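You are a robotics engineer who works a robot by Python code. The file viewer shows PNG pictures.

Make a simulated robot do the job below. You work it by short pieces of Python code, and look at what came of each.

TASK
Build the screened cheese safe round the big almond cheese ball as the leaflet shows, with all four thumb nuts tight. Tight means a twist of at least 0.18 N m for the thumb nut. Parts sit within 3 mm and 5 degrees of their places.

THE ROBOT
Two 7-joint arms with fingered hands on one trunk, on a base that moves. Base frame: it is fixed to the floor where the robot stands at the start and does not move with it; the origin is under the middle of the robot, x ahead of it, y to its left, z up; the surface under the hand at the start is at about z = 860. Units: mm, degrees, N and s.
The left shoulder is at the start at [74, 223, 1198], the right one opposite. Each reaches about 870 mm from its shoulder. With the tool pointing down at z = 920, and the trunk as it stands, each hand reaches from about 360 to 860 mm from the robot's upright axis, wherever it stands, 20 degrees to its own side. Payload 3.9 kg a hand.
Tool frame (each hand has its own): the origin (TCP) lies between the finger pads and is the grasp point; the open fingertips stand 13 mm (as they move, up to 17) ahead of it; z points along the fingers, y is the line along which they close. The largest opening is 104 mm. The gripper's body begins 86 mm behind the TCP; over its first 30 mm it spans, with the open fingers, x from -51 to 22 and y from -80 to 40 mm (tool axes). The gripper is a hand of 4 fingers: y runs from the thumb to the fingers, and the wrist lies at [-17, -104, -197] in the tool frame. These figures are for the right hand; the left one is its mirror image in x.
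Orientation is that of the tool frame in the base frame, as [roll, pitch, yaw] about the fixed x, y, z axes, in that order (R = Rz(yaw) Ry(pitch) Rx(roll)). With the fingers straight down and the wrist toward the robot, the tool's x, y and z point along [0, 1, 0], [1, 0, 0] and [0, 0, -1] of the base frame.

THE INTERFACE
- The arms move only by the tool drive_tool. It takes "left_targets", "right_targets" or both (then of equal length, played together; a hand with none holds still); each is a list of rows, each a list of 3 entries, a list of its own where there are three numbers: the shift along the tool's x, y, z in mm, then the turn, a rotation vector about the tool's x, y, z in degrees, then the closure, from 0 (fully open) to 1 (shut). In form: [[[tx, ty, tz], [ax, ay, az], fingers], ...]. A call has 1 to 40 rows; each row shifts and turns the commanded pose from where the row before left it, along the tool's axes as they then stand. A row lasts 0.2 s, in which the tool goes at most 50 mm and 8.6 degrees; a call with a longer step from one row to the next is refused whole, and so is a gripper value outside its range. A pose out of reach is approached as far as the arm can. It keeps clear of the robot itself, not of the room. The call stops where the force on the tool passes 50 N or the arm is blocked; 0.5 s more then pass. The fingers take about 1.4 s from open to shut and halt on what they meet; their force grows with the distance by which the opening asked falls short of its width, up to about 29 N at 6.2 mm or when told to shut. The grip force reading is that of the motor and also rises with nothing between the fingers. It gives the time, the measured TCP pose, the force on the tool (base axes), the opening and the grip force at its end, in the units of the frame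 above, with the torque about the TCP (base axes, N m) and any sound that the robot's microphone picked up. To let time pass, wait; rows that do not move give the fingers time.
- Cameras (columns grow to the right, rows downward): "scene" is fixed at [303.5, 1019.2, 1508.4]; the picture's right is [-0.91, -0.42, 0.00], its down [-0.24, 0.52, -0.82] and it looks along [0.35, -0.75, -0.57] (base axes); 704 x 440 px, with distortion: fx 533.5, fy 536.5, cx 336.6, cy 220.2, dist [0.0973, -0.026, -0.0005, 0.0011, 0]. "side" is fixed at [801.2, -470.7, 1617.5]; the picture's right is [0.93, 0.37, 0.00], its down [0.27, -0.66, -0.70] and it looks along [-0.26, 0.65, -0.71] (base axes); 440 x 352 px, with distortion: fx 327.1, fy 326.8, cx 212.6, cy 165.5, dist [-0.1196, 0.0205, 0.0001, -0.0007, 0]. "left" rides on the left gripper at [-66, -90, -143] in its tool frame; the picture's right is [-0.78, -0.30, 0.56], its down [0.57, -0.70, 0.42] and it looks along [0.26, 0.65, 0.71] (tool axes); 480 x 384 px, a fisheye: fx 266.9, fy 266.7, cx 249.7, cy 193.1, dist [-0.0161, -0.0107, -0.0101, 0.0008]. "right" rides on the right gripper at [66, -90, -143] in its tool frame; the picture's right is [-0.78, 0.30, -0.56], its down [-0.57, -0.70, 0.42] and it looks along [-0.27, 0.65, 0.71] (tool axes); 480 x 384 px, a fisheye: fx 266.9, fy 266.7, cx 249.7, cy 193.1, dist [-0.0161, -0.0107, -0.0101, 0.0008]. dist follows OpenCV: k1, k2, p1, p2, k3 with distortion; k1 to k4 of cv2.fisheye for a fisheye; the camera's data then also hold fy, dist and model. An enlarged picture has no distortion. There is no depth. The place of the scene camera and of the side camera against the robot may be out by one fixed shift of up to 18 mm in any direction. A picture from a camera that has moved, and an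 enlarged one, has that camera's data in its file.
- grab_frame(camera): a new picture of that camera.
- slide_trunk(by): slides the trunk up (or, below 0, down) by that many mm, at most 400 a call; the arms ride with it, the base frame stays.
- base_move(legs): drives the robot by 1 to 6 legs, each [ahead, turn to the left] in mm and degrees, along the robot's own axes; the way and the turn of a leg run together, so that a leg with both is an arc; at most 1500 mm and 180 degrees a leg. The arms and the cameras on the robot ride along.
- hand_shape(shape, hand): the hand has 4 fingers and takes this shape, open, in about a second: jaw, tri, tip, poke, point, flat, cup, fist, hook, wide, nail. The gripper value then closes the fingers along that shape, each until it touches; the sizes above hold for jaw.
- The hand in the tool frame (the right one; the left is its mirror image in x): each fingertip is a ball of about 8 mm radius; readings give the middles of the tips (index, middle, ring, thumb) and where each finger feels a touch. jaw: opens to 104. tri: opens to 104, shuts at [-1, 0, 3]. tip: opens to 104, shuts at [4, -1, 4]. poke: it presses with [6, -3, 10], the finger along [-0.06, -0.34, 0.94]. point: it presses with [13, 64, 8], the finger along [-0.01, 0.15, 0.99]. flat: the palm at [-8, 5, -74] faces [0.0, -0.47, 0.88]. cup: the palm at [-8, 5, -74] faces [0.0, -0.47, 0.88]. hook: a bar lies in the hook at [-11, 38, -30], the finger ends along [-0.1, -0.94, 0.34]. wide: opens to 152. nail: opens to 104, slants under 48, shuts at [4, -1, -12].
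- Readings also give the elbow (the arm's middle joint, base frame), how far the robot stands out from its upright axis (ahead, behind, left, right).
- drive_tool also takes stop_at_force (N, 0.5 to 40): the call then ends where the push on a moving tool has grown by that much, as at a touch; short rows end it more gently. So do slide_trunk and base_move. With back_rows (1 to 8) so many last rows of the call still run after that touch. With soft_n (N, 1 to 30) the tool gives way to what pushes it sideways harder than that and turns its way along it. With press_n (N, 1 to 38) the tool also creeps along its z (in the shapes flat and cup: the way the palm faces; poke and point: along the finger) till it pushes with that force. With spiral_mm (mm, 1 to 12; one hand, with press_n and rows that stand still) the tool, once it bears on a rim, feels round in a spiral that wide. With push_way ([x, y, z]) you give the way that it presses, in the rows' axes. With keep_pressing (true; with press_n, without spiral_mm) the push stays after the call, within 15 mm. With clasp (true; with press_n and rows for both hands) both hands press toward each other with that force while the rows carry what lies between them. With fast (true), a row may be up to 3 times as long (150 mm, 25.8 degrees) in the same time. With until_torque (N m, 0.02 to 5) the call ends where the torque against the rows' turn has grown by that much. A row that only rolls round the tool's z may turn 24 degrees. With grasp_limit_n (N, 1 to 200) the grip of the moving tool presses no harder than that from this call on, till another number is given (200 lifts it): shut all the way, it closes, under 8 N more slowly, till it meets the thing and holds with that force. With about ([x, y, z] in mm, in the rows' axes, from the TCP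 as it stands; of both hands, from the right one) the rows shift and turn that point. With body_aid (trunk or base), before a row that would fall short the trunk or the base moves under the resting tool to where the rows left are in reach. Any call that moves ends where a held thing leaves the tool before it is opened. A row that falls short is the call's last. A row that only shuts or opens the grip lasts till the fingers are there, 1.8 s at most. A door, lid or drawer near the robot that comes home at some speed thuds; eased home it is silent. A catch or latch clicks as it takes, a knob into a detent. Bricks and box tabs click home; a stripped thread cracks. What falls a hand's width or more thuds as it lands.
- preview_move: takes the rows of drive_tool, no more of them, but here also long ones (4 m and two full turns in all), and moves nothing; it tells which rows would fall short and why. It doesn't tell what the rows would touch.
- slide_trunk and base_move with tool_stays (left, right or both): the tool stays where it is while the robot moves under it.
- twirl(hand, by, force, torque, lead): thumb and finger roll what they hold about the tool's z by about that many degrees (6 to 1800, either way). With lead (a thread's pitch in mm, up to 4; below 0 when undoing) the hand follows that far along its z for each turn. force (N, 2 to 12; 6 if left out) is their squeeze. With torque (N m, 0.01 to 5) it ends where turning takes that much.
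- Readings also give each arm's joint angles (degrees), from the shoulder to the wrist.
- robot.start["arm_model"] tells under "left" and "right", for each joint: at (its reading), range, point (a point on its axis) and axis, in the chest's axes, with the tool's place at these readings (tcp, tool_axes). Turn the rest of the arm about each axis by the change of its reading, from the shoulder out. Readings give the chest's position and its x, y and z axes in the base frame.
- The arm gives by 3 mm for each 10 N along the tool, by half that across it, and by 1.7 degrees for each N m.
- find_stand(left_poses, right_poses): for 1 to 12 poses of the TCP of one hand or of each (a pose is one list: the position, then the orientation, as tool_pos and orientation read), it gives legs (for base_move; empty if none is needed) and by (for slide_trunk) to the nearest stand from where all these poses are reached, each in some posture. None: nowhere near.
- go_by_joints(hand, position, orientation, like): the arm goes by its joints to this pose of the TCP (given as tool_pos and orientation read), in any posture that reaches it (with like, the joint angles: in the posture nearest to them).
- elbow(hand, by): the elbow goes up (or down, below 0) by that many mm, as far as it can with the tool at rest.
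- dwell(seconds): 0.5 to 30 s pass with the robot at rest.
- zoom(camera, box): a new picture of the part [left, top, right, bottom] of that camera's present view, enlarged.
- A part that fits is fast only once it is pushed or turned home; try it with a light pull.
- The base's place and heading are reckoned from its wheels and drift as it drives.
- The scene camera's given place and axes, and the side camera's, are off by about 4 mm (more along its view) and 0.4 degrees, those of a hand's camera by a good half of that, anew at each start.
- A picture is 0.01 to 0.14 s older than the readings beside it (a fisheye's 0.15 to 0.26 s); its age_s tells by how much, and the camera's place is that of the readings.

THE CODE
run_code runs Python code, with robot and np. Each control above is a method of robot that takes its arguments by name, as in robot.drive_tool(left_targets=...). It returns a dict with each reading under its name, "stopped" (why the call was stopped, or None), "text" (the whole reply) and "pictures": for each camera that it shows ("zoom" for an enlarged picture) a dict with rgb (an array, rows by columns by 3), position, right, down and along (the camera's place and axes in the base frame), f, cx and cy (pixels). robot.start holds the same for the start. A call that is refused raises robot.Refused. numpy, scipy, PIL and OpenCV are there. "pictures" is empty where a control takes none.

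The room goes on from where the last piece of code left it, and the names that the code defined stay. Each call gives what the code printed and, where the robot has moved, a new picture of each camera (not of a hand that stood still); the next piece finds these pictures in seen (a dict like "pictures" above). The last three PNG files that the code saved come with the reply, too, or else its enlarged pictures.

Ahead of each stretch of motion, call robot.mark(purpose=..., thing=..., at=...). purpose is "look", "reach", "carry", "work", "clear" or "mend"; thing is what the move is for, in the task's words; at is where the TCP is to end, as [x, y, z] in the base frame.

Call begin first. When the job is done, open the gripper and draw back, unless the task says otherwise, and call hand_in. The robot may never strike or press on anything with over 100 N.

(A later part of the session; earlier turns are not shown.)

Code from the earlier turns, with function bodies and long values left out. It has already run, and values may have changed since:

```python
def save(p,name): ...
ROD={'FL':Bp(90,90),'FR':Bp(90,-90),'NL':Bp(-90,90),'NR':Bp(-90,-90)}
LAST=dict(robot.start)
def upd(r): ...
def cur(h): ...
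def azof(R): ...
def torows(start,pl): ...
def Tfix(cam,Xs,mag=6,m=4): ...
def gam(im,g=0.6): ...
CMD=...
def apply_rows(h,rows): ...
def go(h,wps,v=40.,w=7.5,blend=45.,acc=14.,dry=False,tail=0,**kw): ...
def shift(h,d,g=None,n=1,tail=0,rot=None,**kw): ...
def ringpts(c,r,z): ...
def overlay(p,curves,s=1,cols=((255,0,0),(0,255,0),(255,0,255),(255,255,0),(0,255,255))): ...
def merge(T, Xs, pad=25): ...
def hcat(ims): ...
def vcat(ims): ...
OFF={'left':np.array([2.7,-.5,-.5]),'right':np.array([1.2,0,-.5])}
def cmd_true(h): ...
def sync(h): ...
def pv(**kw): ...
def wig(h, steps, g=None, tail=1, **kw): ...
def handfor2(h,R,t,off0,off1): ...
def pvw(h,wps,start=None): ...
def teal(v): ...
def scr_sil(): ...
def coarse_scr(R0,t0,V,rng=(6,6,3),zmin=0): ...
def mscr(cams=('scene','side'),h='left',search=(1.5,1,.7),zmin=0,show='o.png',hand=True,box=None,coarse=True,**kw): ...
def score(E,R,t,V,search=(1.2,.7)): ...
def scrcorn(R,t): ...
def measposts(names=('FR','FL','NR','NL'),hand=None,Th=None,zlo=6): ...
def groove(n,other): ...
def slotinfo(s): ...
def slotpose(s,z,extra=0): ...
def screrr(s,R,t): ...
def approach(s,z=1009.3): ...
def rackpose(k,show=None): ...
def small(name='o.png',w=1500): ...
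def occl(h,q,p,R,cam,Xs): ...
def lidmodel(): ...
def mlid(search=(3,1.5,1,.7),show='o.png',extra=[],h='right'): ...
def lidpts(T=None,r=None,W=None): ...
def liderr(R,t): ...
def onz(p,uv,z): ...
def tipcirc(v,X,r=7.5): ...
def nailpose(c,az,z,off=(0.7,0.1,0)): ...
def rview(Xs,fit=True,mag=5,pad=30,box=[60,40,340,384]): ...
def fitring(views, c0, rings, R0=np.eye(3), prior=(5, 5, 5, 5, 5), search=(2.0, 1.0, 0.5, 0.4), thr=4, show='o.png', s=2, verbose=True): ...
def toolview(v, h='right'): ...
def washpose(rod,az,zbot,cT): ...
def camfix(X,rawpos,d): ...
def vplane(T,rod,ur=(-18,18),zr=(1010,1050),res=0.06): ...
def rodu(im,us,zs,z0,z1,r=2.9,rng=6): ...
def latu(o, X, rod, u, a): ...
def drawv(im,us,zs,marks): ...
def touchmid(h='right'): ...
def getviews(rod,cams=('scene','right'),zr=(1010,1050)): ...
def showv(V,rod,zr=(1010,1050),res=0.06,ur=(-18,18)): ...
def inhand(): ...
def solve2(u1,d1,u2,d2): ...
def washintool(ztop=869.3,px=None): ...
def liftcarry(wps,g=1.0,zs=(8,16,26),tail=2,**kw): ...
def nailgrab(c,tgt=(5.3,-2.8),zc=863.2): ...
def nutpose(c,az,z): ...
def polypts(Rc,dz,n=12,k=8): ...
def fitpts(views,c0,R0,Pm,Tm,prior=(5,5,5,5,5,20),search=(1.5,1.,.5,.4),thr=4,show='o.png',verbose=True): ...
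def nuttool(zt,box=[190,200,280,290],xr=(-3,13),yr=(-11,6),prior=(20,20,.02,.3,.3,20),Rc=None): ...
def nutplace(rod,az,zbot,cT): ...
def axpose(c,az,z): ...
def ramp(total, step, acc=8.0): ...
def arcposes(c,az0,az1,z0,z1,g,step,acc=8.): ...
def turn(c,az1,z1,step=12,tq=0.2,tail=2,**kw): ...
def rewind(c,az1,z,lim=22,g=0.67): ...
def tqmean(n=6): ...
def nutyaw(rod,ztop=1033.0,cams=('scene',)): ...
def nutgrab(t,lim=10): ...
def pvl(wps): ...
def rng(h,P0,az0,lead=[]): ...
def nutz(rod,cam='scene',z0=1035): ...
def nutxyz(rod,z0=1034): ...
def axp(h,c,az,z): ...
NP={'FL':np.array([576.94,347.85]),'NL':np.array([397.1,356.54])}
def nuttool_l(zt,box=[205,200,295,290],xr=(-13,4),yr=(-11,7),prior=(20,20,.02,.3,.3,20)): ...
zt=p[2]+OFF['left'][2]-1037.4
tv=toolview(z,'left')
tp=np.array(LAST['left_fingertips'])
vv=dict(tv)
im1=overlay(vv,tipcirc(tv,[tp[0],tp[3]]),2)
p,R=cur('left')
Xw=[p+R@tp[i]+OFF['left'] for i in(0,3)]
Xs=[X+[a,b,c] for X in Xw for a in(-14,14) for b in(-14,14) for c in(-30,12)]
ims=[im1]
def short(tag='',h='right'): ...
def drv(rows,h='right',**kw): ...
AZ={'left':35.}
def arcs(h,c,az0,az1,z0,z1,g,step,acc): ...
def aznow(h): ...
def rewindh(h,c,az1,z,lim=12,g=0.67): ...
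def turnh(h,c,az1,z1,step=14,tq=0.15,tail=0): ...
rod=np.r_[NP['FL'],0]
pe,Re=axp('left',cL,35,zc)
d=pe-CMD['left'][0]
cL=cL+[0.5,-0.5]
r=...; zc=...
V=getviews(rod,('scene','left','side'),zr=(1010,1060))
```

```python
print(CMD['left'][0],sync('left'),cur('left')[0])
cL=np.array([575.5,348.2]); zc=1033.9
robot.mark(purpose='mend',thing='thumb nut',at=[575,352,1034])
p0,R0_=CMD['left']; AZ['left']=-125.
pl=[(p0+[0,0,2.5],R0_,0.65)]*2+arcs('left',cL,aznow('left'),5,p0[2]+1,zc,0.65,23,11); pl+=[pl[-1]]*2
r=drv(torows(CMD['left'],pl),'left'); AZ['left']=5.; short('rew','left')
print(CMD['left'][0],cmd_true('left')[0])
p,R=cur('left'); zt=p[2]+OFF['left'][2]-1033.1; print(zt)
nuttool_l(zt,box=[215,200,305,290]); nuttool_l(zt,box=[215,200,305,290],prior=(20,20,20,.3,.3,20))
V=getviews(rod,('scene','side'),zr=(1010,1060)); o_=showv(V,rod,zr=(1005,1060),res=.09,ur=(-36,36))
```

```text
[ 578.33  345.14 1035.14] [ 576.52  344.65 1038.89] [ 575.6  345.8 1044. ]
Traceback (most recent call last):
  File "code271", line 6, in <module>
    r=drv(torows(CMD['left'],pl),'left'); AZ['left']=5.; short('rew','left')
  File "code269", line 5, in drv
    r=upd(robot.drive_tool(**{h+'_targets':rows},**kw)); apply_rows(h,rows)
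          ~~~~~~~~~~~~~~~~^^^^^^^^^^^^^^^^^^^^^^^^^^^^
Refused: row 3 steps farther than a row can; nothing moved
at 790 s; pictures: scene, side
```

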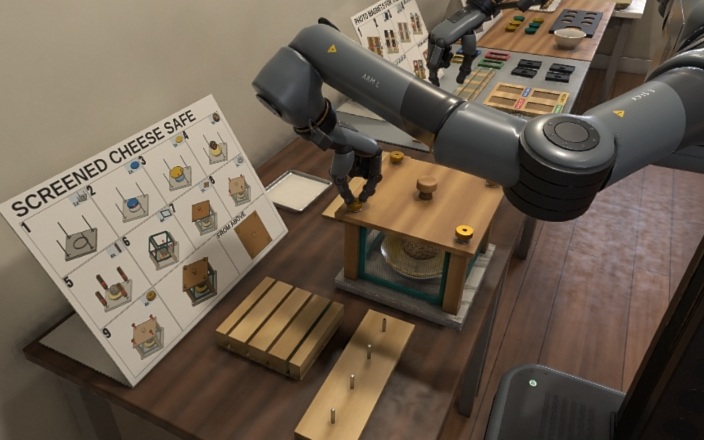

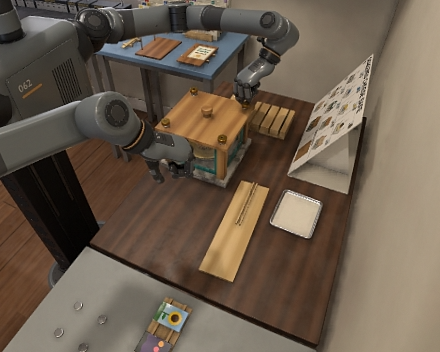

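```python
print(np.degrees(CMD['left'][1][:2,2]),aznow('left'))
a0=aznow('left'); pc,Rc_=axp('left',cL,a0,p0[2]+2)
pl=[(p0+[0,0,2.5],R0_,0.65),(pc,Rc_,0.65)]+arcs('left',cL,a0,5,p0[2]+2,zc,0.65,23,11); pl+=[pl[-1]]*2
r=drv(torows(CMD['left'],pl),'left'); AZ['left']=5.; short('rew','left')
print(CMD['left'][0],cmd_true('left')[0])
p,R=cur('left'); zt=p[2]+OFF['left'][2]-1033.1; print(zt)
nuttool_l(zt,box=[215,200,305,290]); nuttool_l(zt,box=[215,200,305,290],prior=(20,20,20,.3,.3,20))
V=getviews(rod,('scene','side'),zr=(1010,1060)); o_=showv(V,rod,zr=(1005,1060),res=.09,ur=(-36,36))
```

```text
[0.06 0.01] -125.03835923762057
rew t 792.5 pos [ 576.5  353.8 1033.5] d [ 0.6  1.7 -0.4] az 5.0 F [0.0, 0.4, 0.3] Tz 0.02 gf 0.1 tm None ch 1245.9 | stop None []
[ 575.86  352.15 1033.9 ] [ 576.16  352.61 1033.9 ]
-1.2999999999999545
centre [-4.82 -2.33 -1.3 ] axis(deg) [-2.96 -2.25] yaw 7.5 inl [(65, 87)]
centre [-3.41 -0.19  1.97] axis(deg) [-1.16 -1.64] yaw 8.3 inl [(88, 96)]
scene u [-0.93 -0.38]
side u [0.97 0.26]
at 793 s; pictures: scene, left, side, o.png
```

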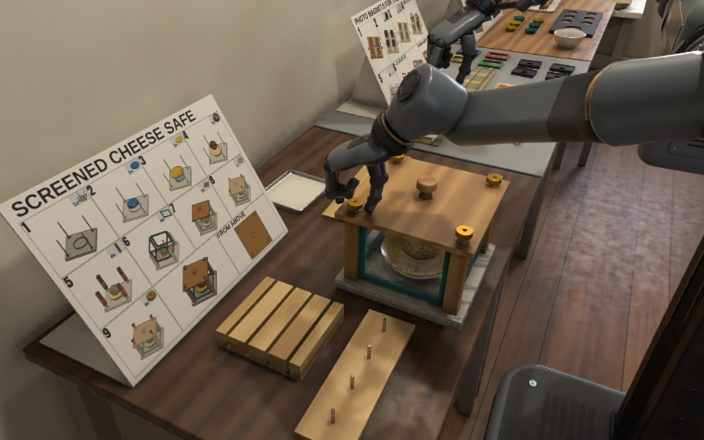

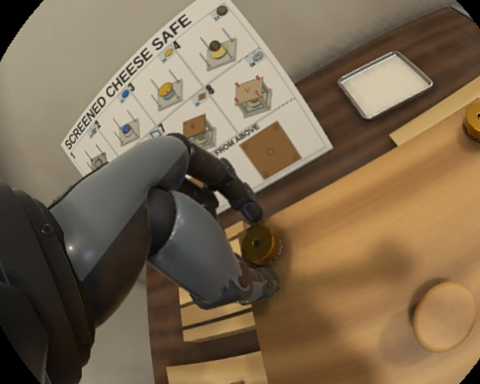

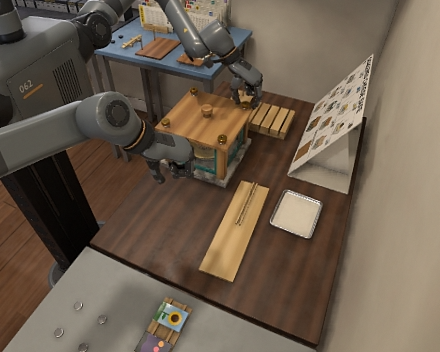

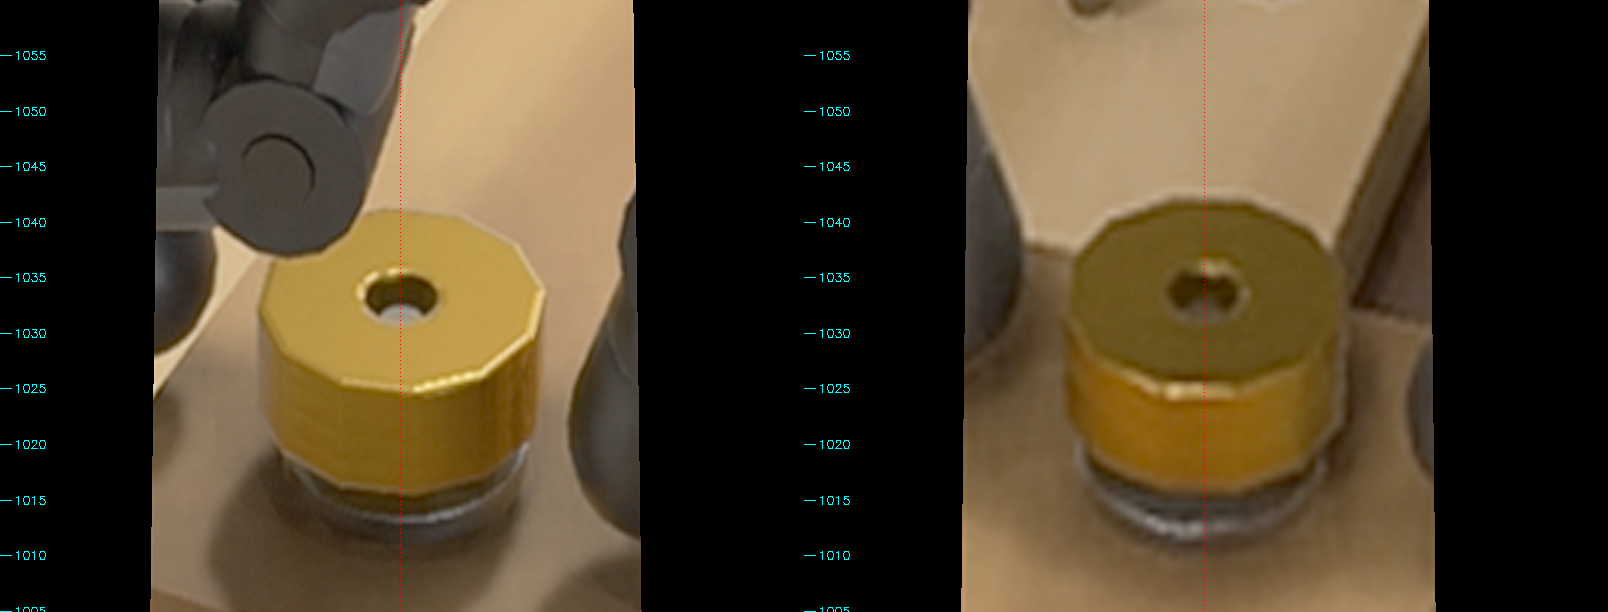

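```python
robot.mark(purpose='work',thing='thumb nut',at=[579,349,1034])
r=drv([[[0,0,0],[0,0,0],1.0]]*2,'left',grasp_limit_n=200); short('grab','left'); T0=LAST['left_torque'][2]
r=turnh('left',cL,-75,zc-0.1,step=3.5,tq=max(0.26-T0,0.1))
r2=upd(robot.dwell(seconds=0.5)); print(LAST['left_torque'],LAST['left_mean force'],LAST['left_touch'])
V=getviews(rod,('scene','left','side'),zr=(1010,1060)); o_=showv(V,rod,zr=(1005,1060),res=.07,ur=(-20,20))
```

```text
grab t 794.0 pos [ 576.5  353.8 1033.1] d [ 0.6  1.7 -0.8] az 5.4 F [-1.3, -1.5, 0.2] Tz 0.12 gf 29.3 tm [-3.5 -1.   2.9] ch 1245.9 | stop None []
turn t 795.6 pos [ 587.3  356.4 1034.1] d [ 6.4  1.8 -1.1] az -8.9 F [11.2, 1.0, -4.0] Tz 0.05 gf 29.6 tm [-6.3  0.1 -1.5] ch 1245.8 | stop stopped in row 6 (left hand): the held thing left the tool; the commanded pose is now the measured one []
[-0.01, -0.03, 0.1] [11.99, 0.43, -2.87] [[-5.9, 0.5, -0.7], None, None, None]
scene u [-0.93 -0.38]
left u [ 0.44 -0.9 ]
side u [0.97 0.26]
at 796 s; pictures: scene, left, side, o.png
```

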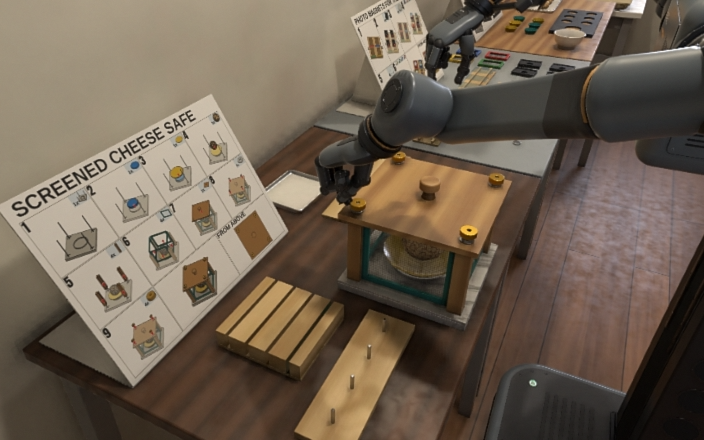

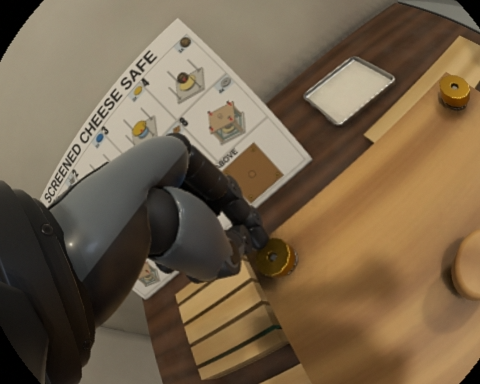

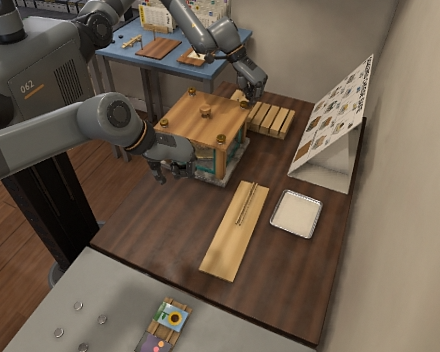

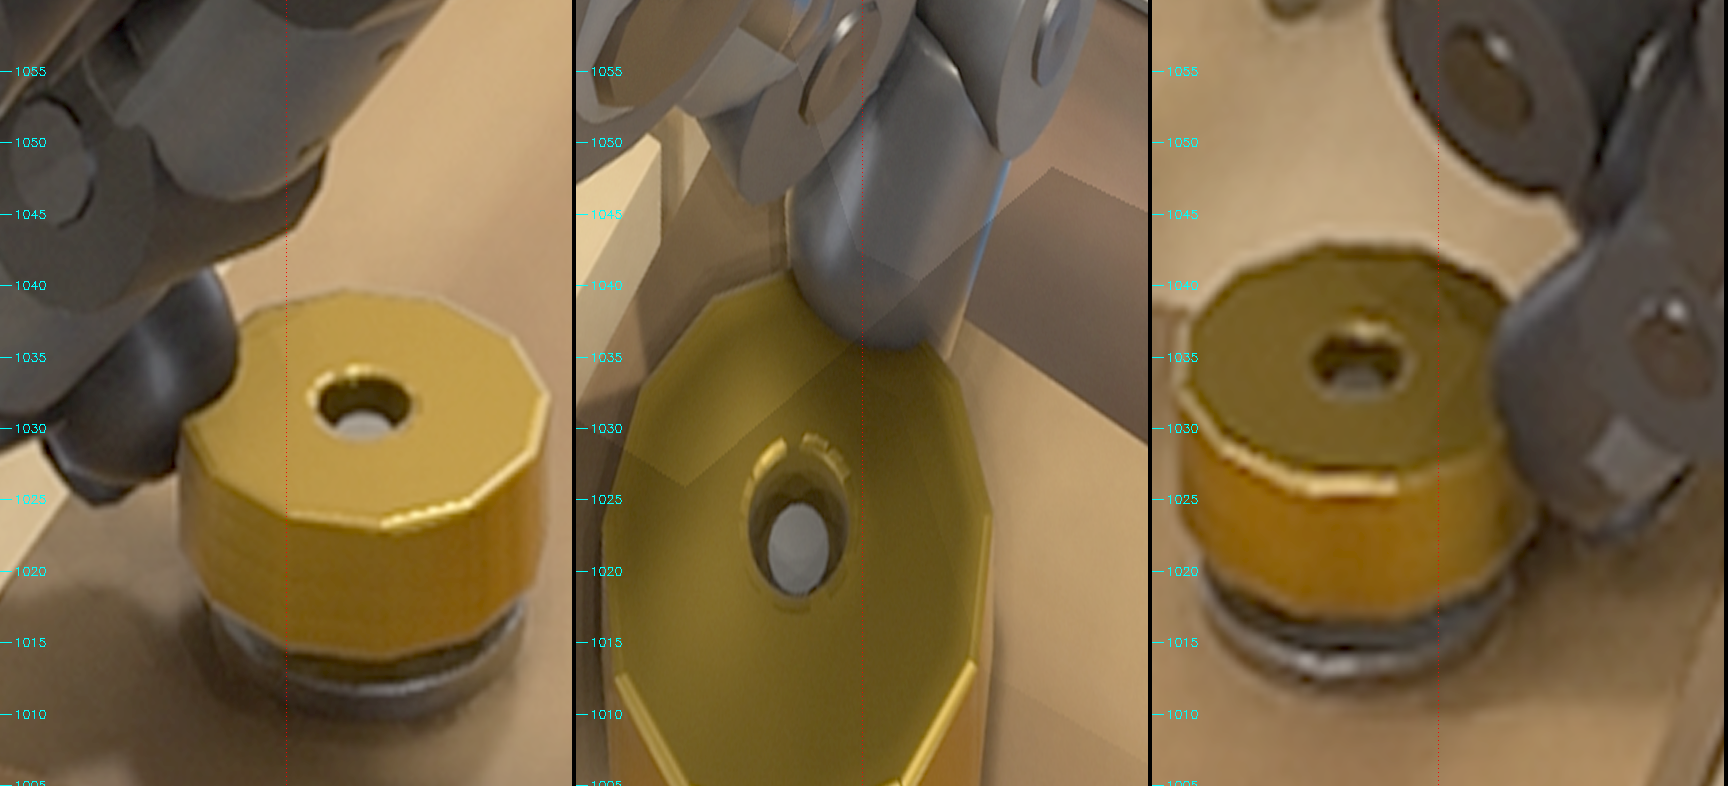

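```python
print(LAST['left_fingertips'],CMD['left'][0],cur('left')[0])
robot.mark(purpose='mend',thing='thumb nut',at=[570,355,1055])
p0,R0_=CMD['left']; pm=cur('left')[0]
pl=[(p0+[7,0,0],R0_,1.0),(p0+[9,0,8],R0_,1.0),(p0+[9,0,20],R0_,0.85),(p0+[6,0,22],R0_,0.63),(p0+[6,0,22],R0_,0.63),(p0+[6,0,22],R0_,0.63)]
r=drv(torows(CMD['left'],pl),'left',grasp_limit_n=22); sync('left'); short('up','left'); print(LAST['left_fingertips'])
def nutxyz(c,z0=1034,span=1.2):
    V=getviews(np.r_[c[:2],0],('scene','side'),zr=(1020,1045)); best=None; Pm=ringpts([0,0],3.15,0)[:-1]; Tm=np.c_[-Pm[:,1],Pm[:,0],0*Pm[:,0]]/3.15
    for dy in(-span,0,span):
      for dx in(-span,0,span):
        t,R,n=fitpts(list(V.values()),[c[0]+dx,c[1]+dy,z0],np.eye(3),Pm,Tm,prior=(3,3,3,.01,.01,.01),search=(1,.6,.4),thr=12,show=None,verbose=False)
        if best is None or n>best[0]: best=(n,t.round(2))
    return best
ims=[]
for k in('FL','FR','NL','NR'):
    V=getviews(ROD[k],('scene','side'),zr=(1015,1050))
    for v in V.values():
        im,us,zs,u,a=vplane(v,ROD[k],ur=(-22,22),zr=(1005,1050),res=.1); ims.append(drawv(im,us,zs,[(0,(255,0,0),0,2000)]))
save(vcat([hcat(ims[:4]),hcat(ims[4:])]),'o.png')
```

```text
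[[-6.8, 1.1, 0.5], [11.3, -0.5, -57.5], [29.2, -3.9, -64.1], [0.6, 8.9, -5.0]] [ 580.89  354.56 1035.15] [ 585.2  357.1 1035.4]
up t 798.0 pos [ 587.   355.  1057.7] d [ 0.2  0.4 -0.1] az -8.9 F [0.2, 0.9, -0.4] Tz 0.02 gf 0.2 tm None ch 1244.3 | stop None []
[[-8.8, 25.8, 5.2], [10.9, -3.3, -46.3], [29.9, -6.7, -53.8], [0.0, -28.2, 3.4]]
at 798 s; pictures: scene, left, side, o.png
```

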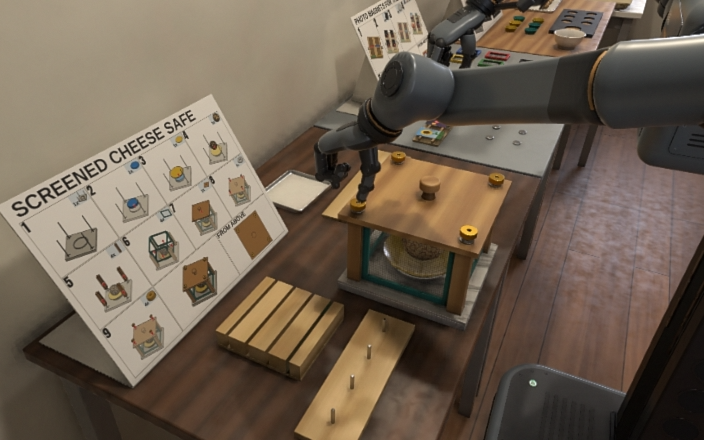

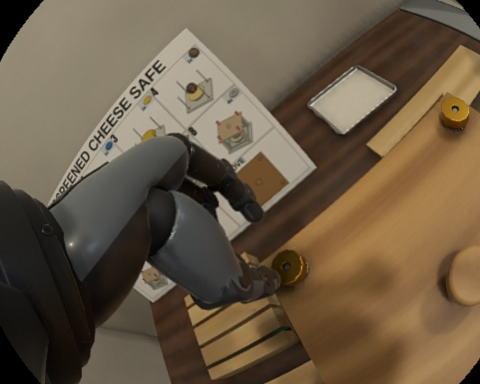

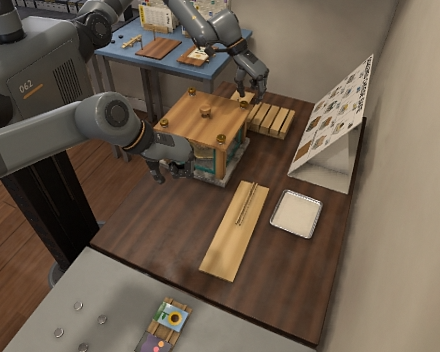

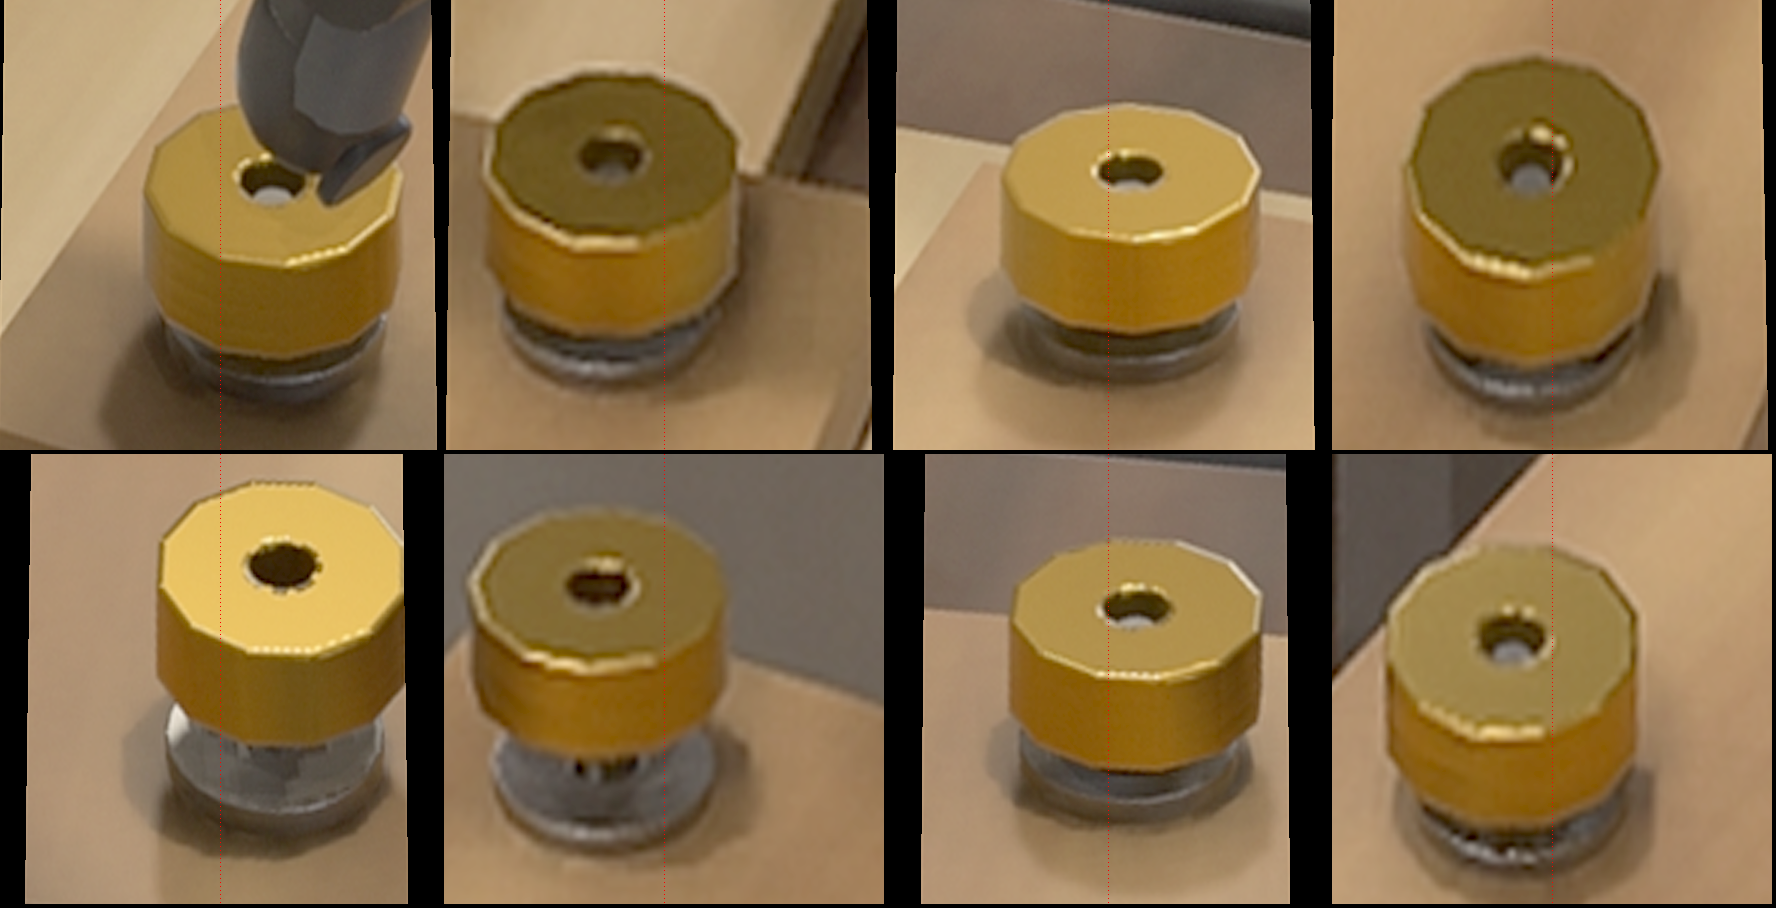

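```python
G={'FL':([-5.7,.3],1033.3),'FR':([-2.5,-.1],1033),'NL':([-6,-2],1037.1),'NR':([-2.7,-3],1032.8)}
for k,(d,z0) in G.items():
    b=nutxyz(ROD[k][:2]+d,z0); print(k,b,b[1][:2]-ROD[k][:2]); NP[k]=b[1][:2]
p,R=cur('left'); tp=np.array(LAST['left_fingertips']); Xw=[p+R@tp[i]+OFF['left'] for i in(0,3)]; print(Xw)
Xs=[X+[a,b,c] for X in Xw for a in(-14,14) for b in(-14,14) for c in(-20,12)]; ims=[];VV=[]
for cam in('scene','side'):
    v=merge(Tfix(cam,Xs),Xs,2); VV.append(dict(v)); v['rgb']=gam(v['rgb'],.55); ims.append(overlay(v,list(tipcirc(v,Xw,8)),4 if cam=='scene' else 6))
save(hcat(ims),'o.png'); print([i.shape for i in ims])
nuttool_l(p[2]+OFF['left'][2]-1033.3+2,box=[235,215,335,315],xr=(-12,4),yr=(-24,-8),prior=(20,20,20,.3,.3,20))
save(hcat(ims),'o2.png')
```

```text
FL (85, array([ 570.97,  348.33, 1033.4 ])) [-5.65  0.25]
FR (126, array([ 564.98,  167.99, 1033.06])) [-2.25 -0.34]
NL (123, array([ 391.1 ,  354.12, 1037.14])) [-5.77 -3.35]
NR (114, array([ 384.84,  174.16, 1032.88])) [-2.64 -3.56]
[array([ 614.39,  343.87, 1050.96]), array([ 562.38,  360.9 , 1052.31])]
[(992, 1196, 3), (732, 936, 3)]
centre [ -6.88 -15.31  22.62] axis(deg) [-4.3  -1.76] yaw 25.2 inl [(77, 89)]
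at 798 s; pictures: o.png
```

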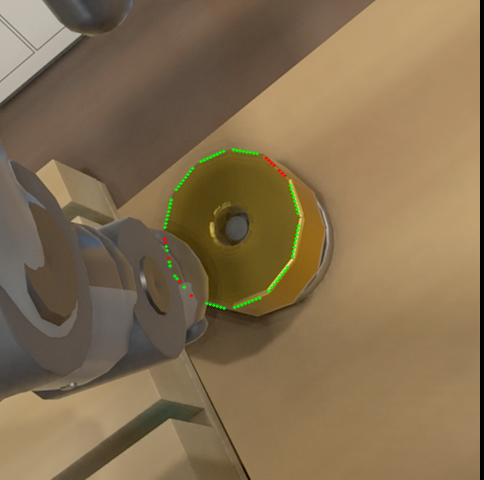

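```python
cL=np.array([569.8,349.2]); rod=np.r_[NP['FL'],0]
robot.mark(purpose='mend',thing='thumb nut',at=[571,353,1032])
pe,Re=axp('left',cL,25,1056); AZ['left']=25.
r=go('left',[(pe,Re,0.66),(pe-[0,0,17],Re,0.66)],v=14,w=8,blend=8)
r=shift('left',[0,0,-10],n=9,stop_at_force=2)
print(LAST.get('left_touch'))
nuttool_l(-1.0,box=[215,200,305,290],prior=(20,20,20,.3,.3,20))
```

```text
left t 799.8 pos [ 568.9  353.9 1037.5] az 25.00 zax [-0.13  0.05] F [0.2, 0.4, -0.1] T [0.04, -0.03, -0.01] w 35.2 gf 0.1 stop None
   q [21.4, 105.2, -35.0, 135.5, 51.5, -61.5, 86.3] el [172.3, 502.2, 1317.7] chest [64.9, 0.5, 1244.3] tips [[-9.2, 24.8, 5.0], [10.9, -3.3, -46.3], [29.9, -6.7, -53.8], [-0.9, -26.3, 3.1]]
   > left joints allow a turn about the tool's z of: [40.0, -90.0]
   > stops so far: 1, the hardest at 57 N
   cmd [ 568.79  353.03 1039.  ] meas-cmd [ 0.11  0.87 -1.5 ]
left t 801.8 pos [ 568.1  352.6 1031.9] az 24.80 zax [-0.14 -0.17] F [-0.7, -0.3, 7.4] T [-0.16, 0.17, 0.01] w 34.9 gf 0.1 stop None
   q [21.0, 104.1, -35.4, 135.3, 50.1, -61.6, 86.6] el [177.6, 506.5, 1312.3] chest [62.6, -0.4, 1244.8] tips [[-9.2, 24.8, 5.0], [10.9, -3.3, -46.3], [29.9, -6.7, -53.8], [-0.5, -26.2, 2.4]]
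   > left joints allow a turn about the tool's z of: [40.0, -90.0]
   > stops so far: 1, the hardest at 57 N
   cmd [ 568.79  353.03 1029.  ] meas-cmd [-0.69 -0.43  2.9 ]
None
centre [-3.69 -1.04 -1.21] axis(deg) [-2.5  -0.27] yaw -0.6 inl [(80, 89)]
at 802 s; pictures: scene, left, side, o.png
```

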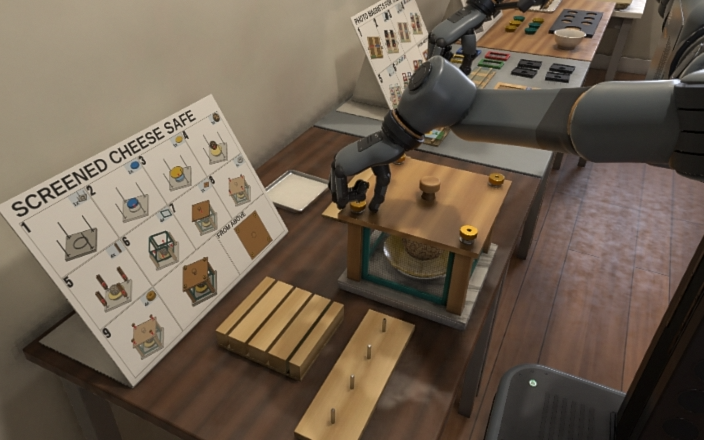

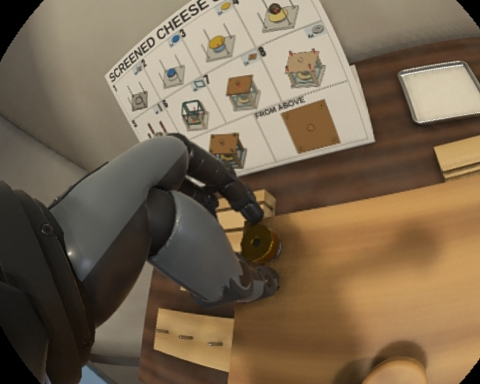

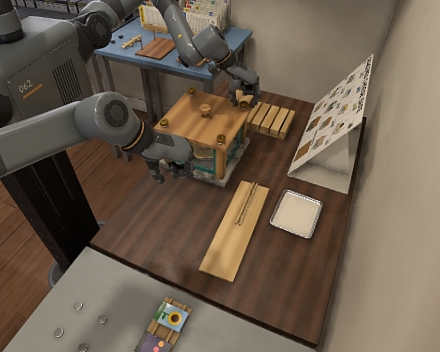

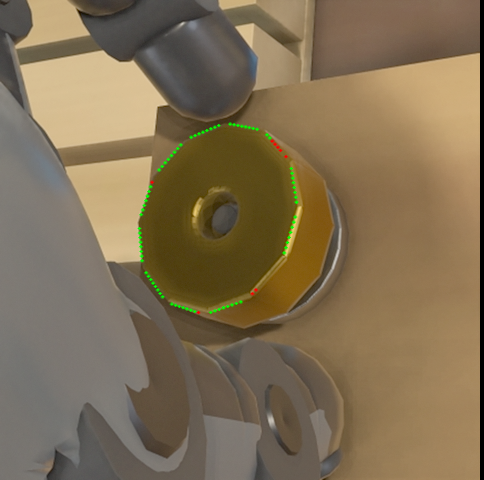

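```python
p0,R0_=CMD['left']
r=drv(torows(CMD['left'],[(p0+[0,0,2.6],R0_,0.66)]+[(p0+[0,0,2.6],R0_,1.0)]*3),'left',grasp_limit_n=24); short('grab','left'); print(LAST['left_mean force'],LAST['left_torque'],LAST['left_fingertips'],LAST['left_touch'])
nuttool_l(-0.5,box=[215,200,305,290],prior=(20,20,20,.3,.3,20))
V=getviews(rod,('scene','side'),zr=(1010,1060)); o_=showv(V,rod,zr=(1005,1060),res=.07,ur=(-24,24))
```

```text
grab t 803.7 pos [ 568.7  352.9 1031.7] d [-0.1 -0.1  0.1] az 24.9 F [-2.3, -2.9, 0.9] Tz 0.08 gf 23.5 tm [-2.4  0.4  2.3] ch 1244.7 | stop None []
[-2.65, -0.7, 2.61] [-0.01, 0.01, 0.08] [[-8.3, 12.1, 1.8], [11.2, -2.4, -50.1], [29.7, -6.5, -59.1], [3.7, -12.5, 1.9]] [[-7.5, 11.0, 2.5], None, None, [2.8, -10.2, 2.1]]
centre [-2.38  0.23  0.62] axis(deg) [ 0.   -0.22] yaw 26.8 inl [(63, 77)]
scene u [-0.93 -0.37]
side u [0.96 0.27]
at 804 s; pictures: scene, left, side, o.png
```

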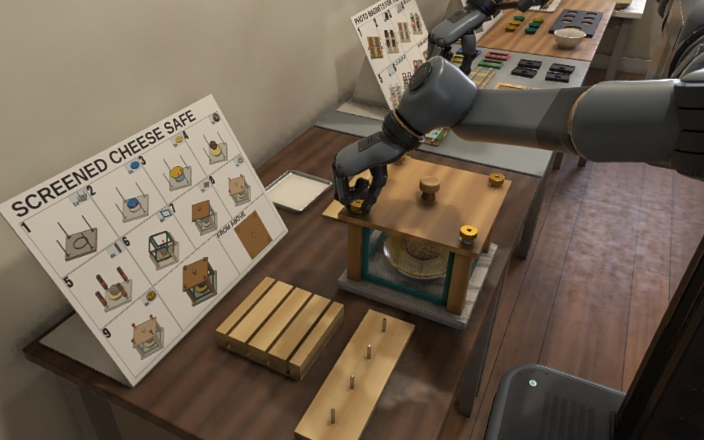

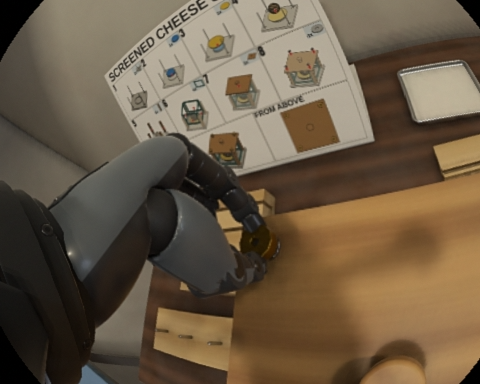

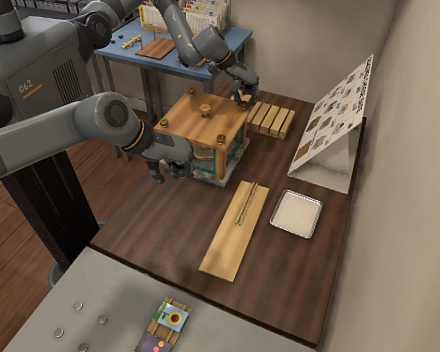

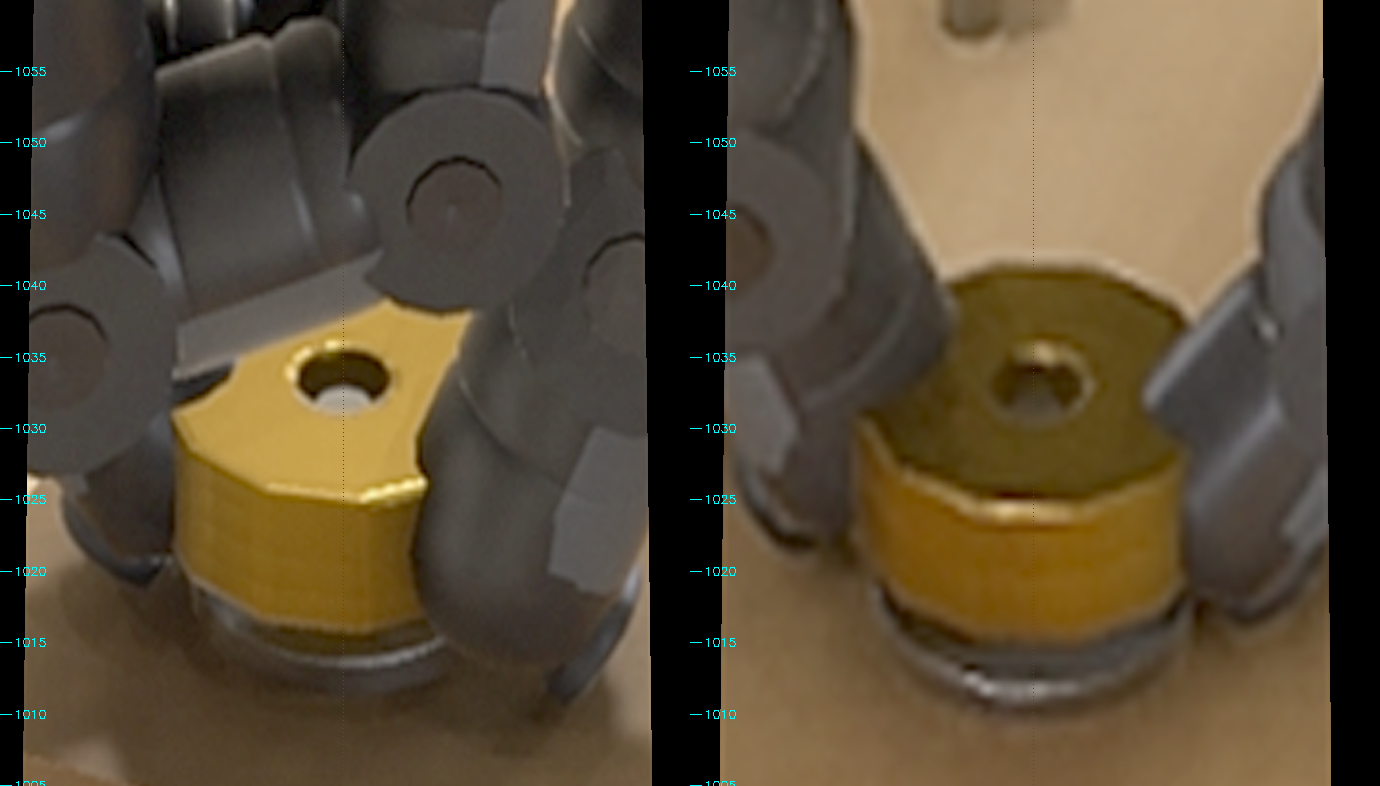

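```python
r=drv([[[0,0,0],[0,0,0],1.0]]*3,'left',grasp_limit_n=16); short('hold','left'); print(LAST['left_mean force'],LAST['left_torque'],LAST['left_gripper_width'],LAST['left_fingertips'],LAST['left_touch'])
V=getviews(rod,('scene','side'),zr=(1010,1060)); o_=showv(V,rod,zr=(1005,1060),res=.07,ur=(-24,24))
```

```text
hold t 804.8 pos [ 568.6  353.2 1031.8] d [-0.2  0.2  0.2] az 24.9 F [-2.2, -1.1, 2.1] Tz 0.01 gf 16.2 tm [-2.4  0.2  2.2] ch 1244.7 | stop None []
[-2.69, -1.86, 0.96] [0.0, -0.02, 0.01] 17.2 [[-8.4, 13.2, 1.6], [11.4, -2.6, -57.5], [29.6, -4.8, -64.7], [2.6, -13.2, 2.6]] [[-7.2, 11.5, 1.7], None, None, [2.3, -11.1, 2.8]]
scene u [-0.93 -0.37]
side u [0.96 0.27]
at 805 s; pictures: scene, side, o.png
```

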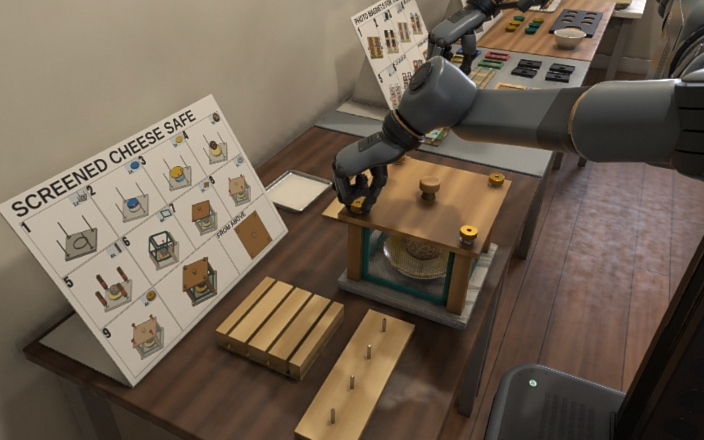

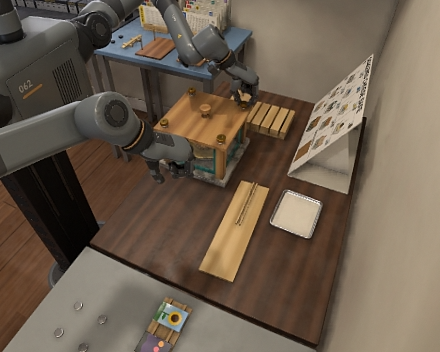

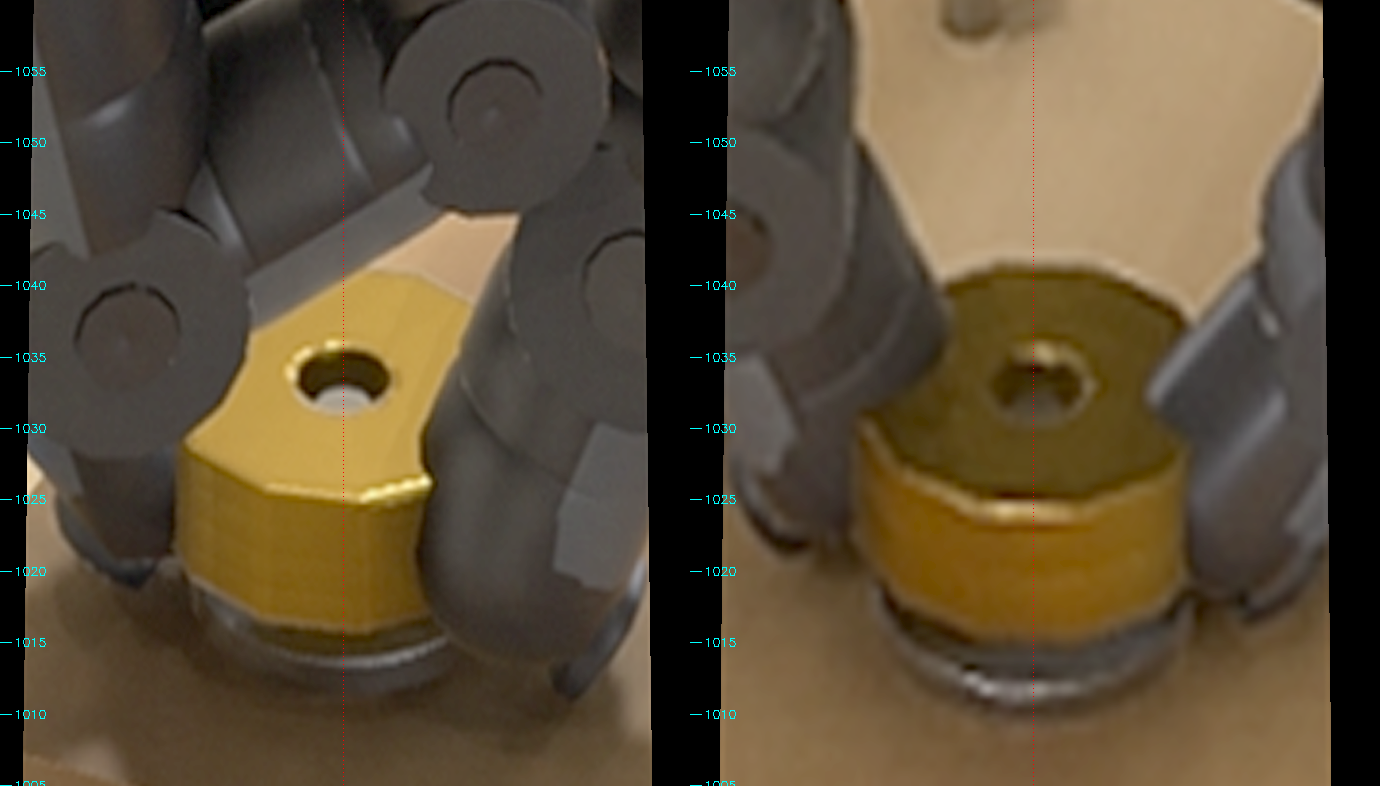

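```python
robot.mark(purpose='work',thing='thumb nut',at=[573,348,1032])
cL=cL+[-0.4,-0.3]; zc=CMD['left'][0][2]
r=turnh('left',cL,-60,zc-0.2,step=5,tq=0.21); print(LAST['left_fingertips'],LAST.get('left_touch'))
V=getviews(rod,('scene','left','side'),zr=(1010,1060)); o_=showv(V,rod,zr=(1005,1060),res=.07,ur=(-20,20))
```

```text
turn t 810.1 pos [ 579.7  352.8 1030.3] d [ 6.6  2.6 -1.1] az -59.9 F [13.6, 3.5, -1.0] Tz 0.07 gf 16.0 tm [-6.6  4.1 -0.2] ch 1244.9 | stop None []
[[-6.4, 3.9, 0.7], [11.4, -2.6, -57.5], [29.6, -4.5, -64.5], [1.0, 4.8, -2.8]] [[-6.6, 4.1, -0.2], None, None, None]
scene u [-0.93 -0.37]
left u [-0.46 -0.89]
side u [0.96 0.27]
at 810 s; pictures: scene, right, left, side, o.png
```

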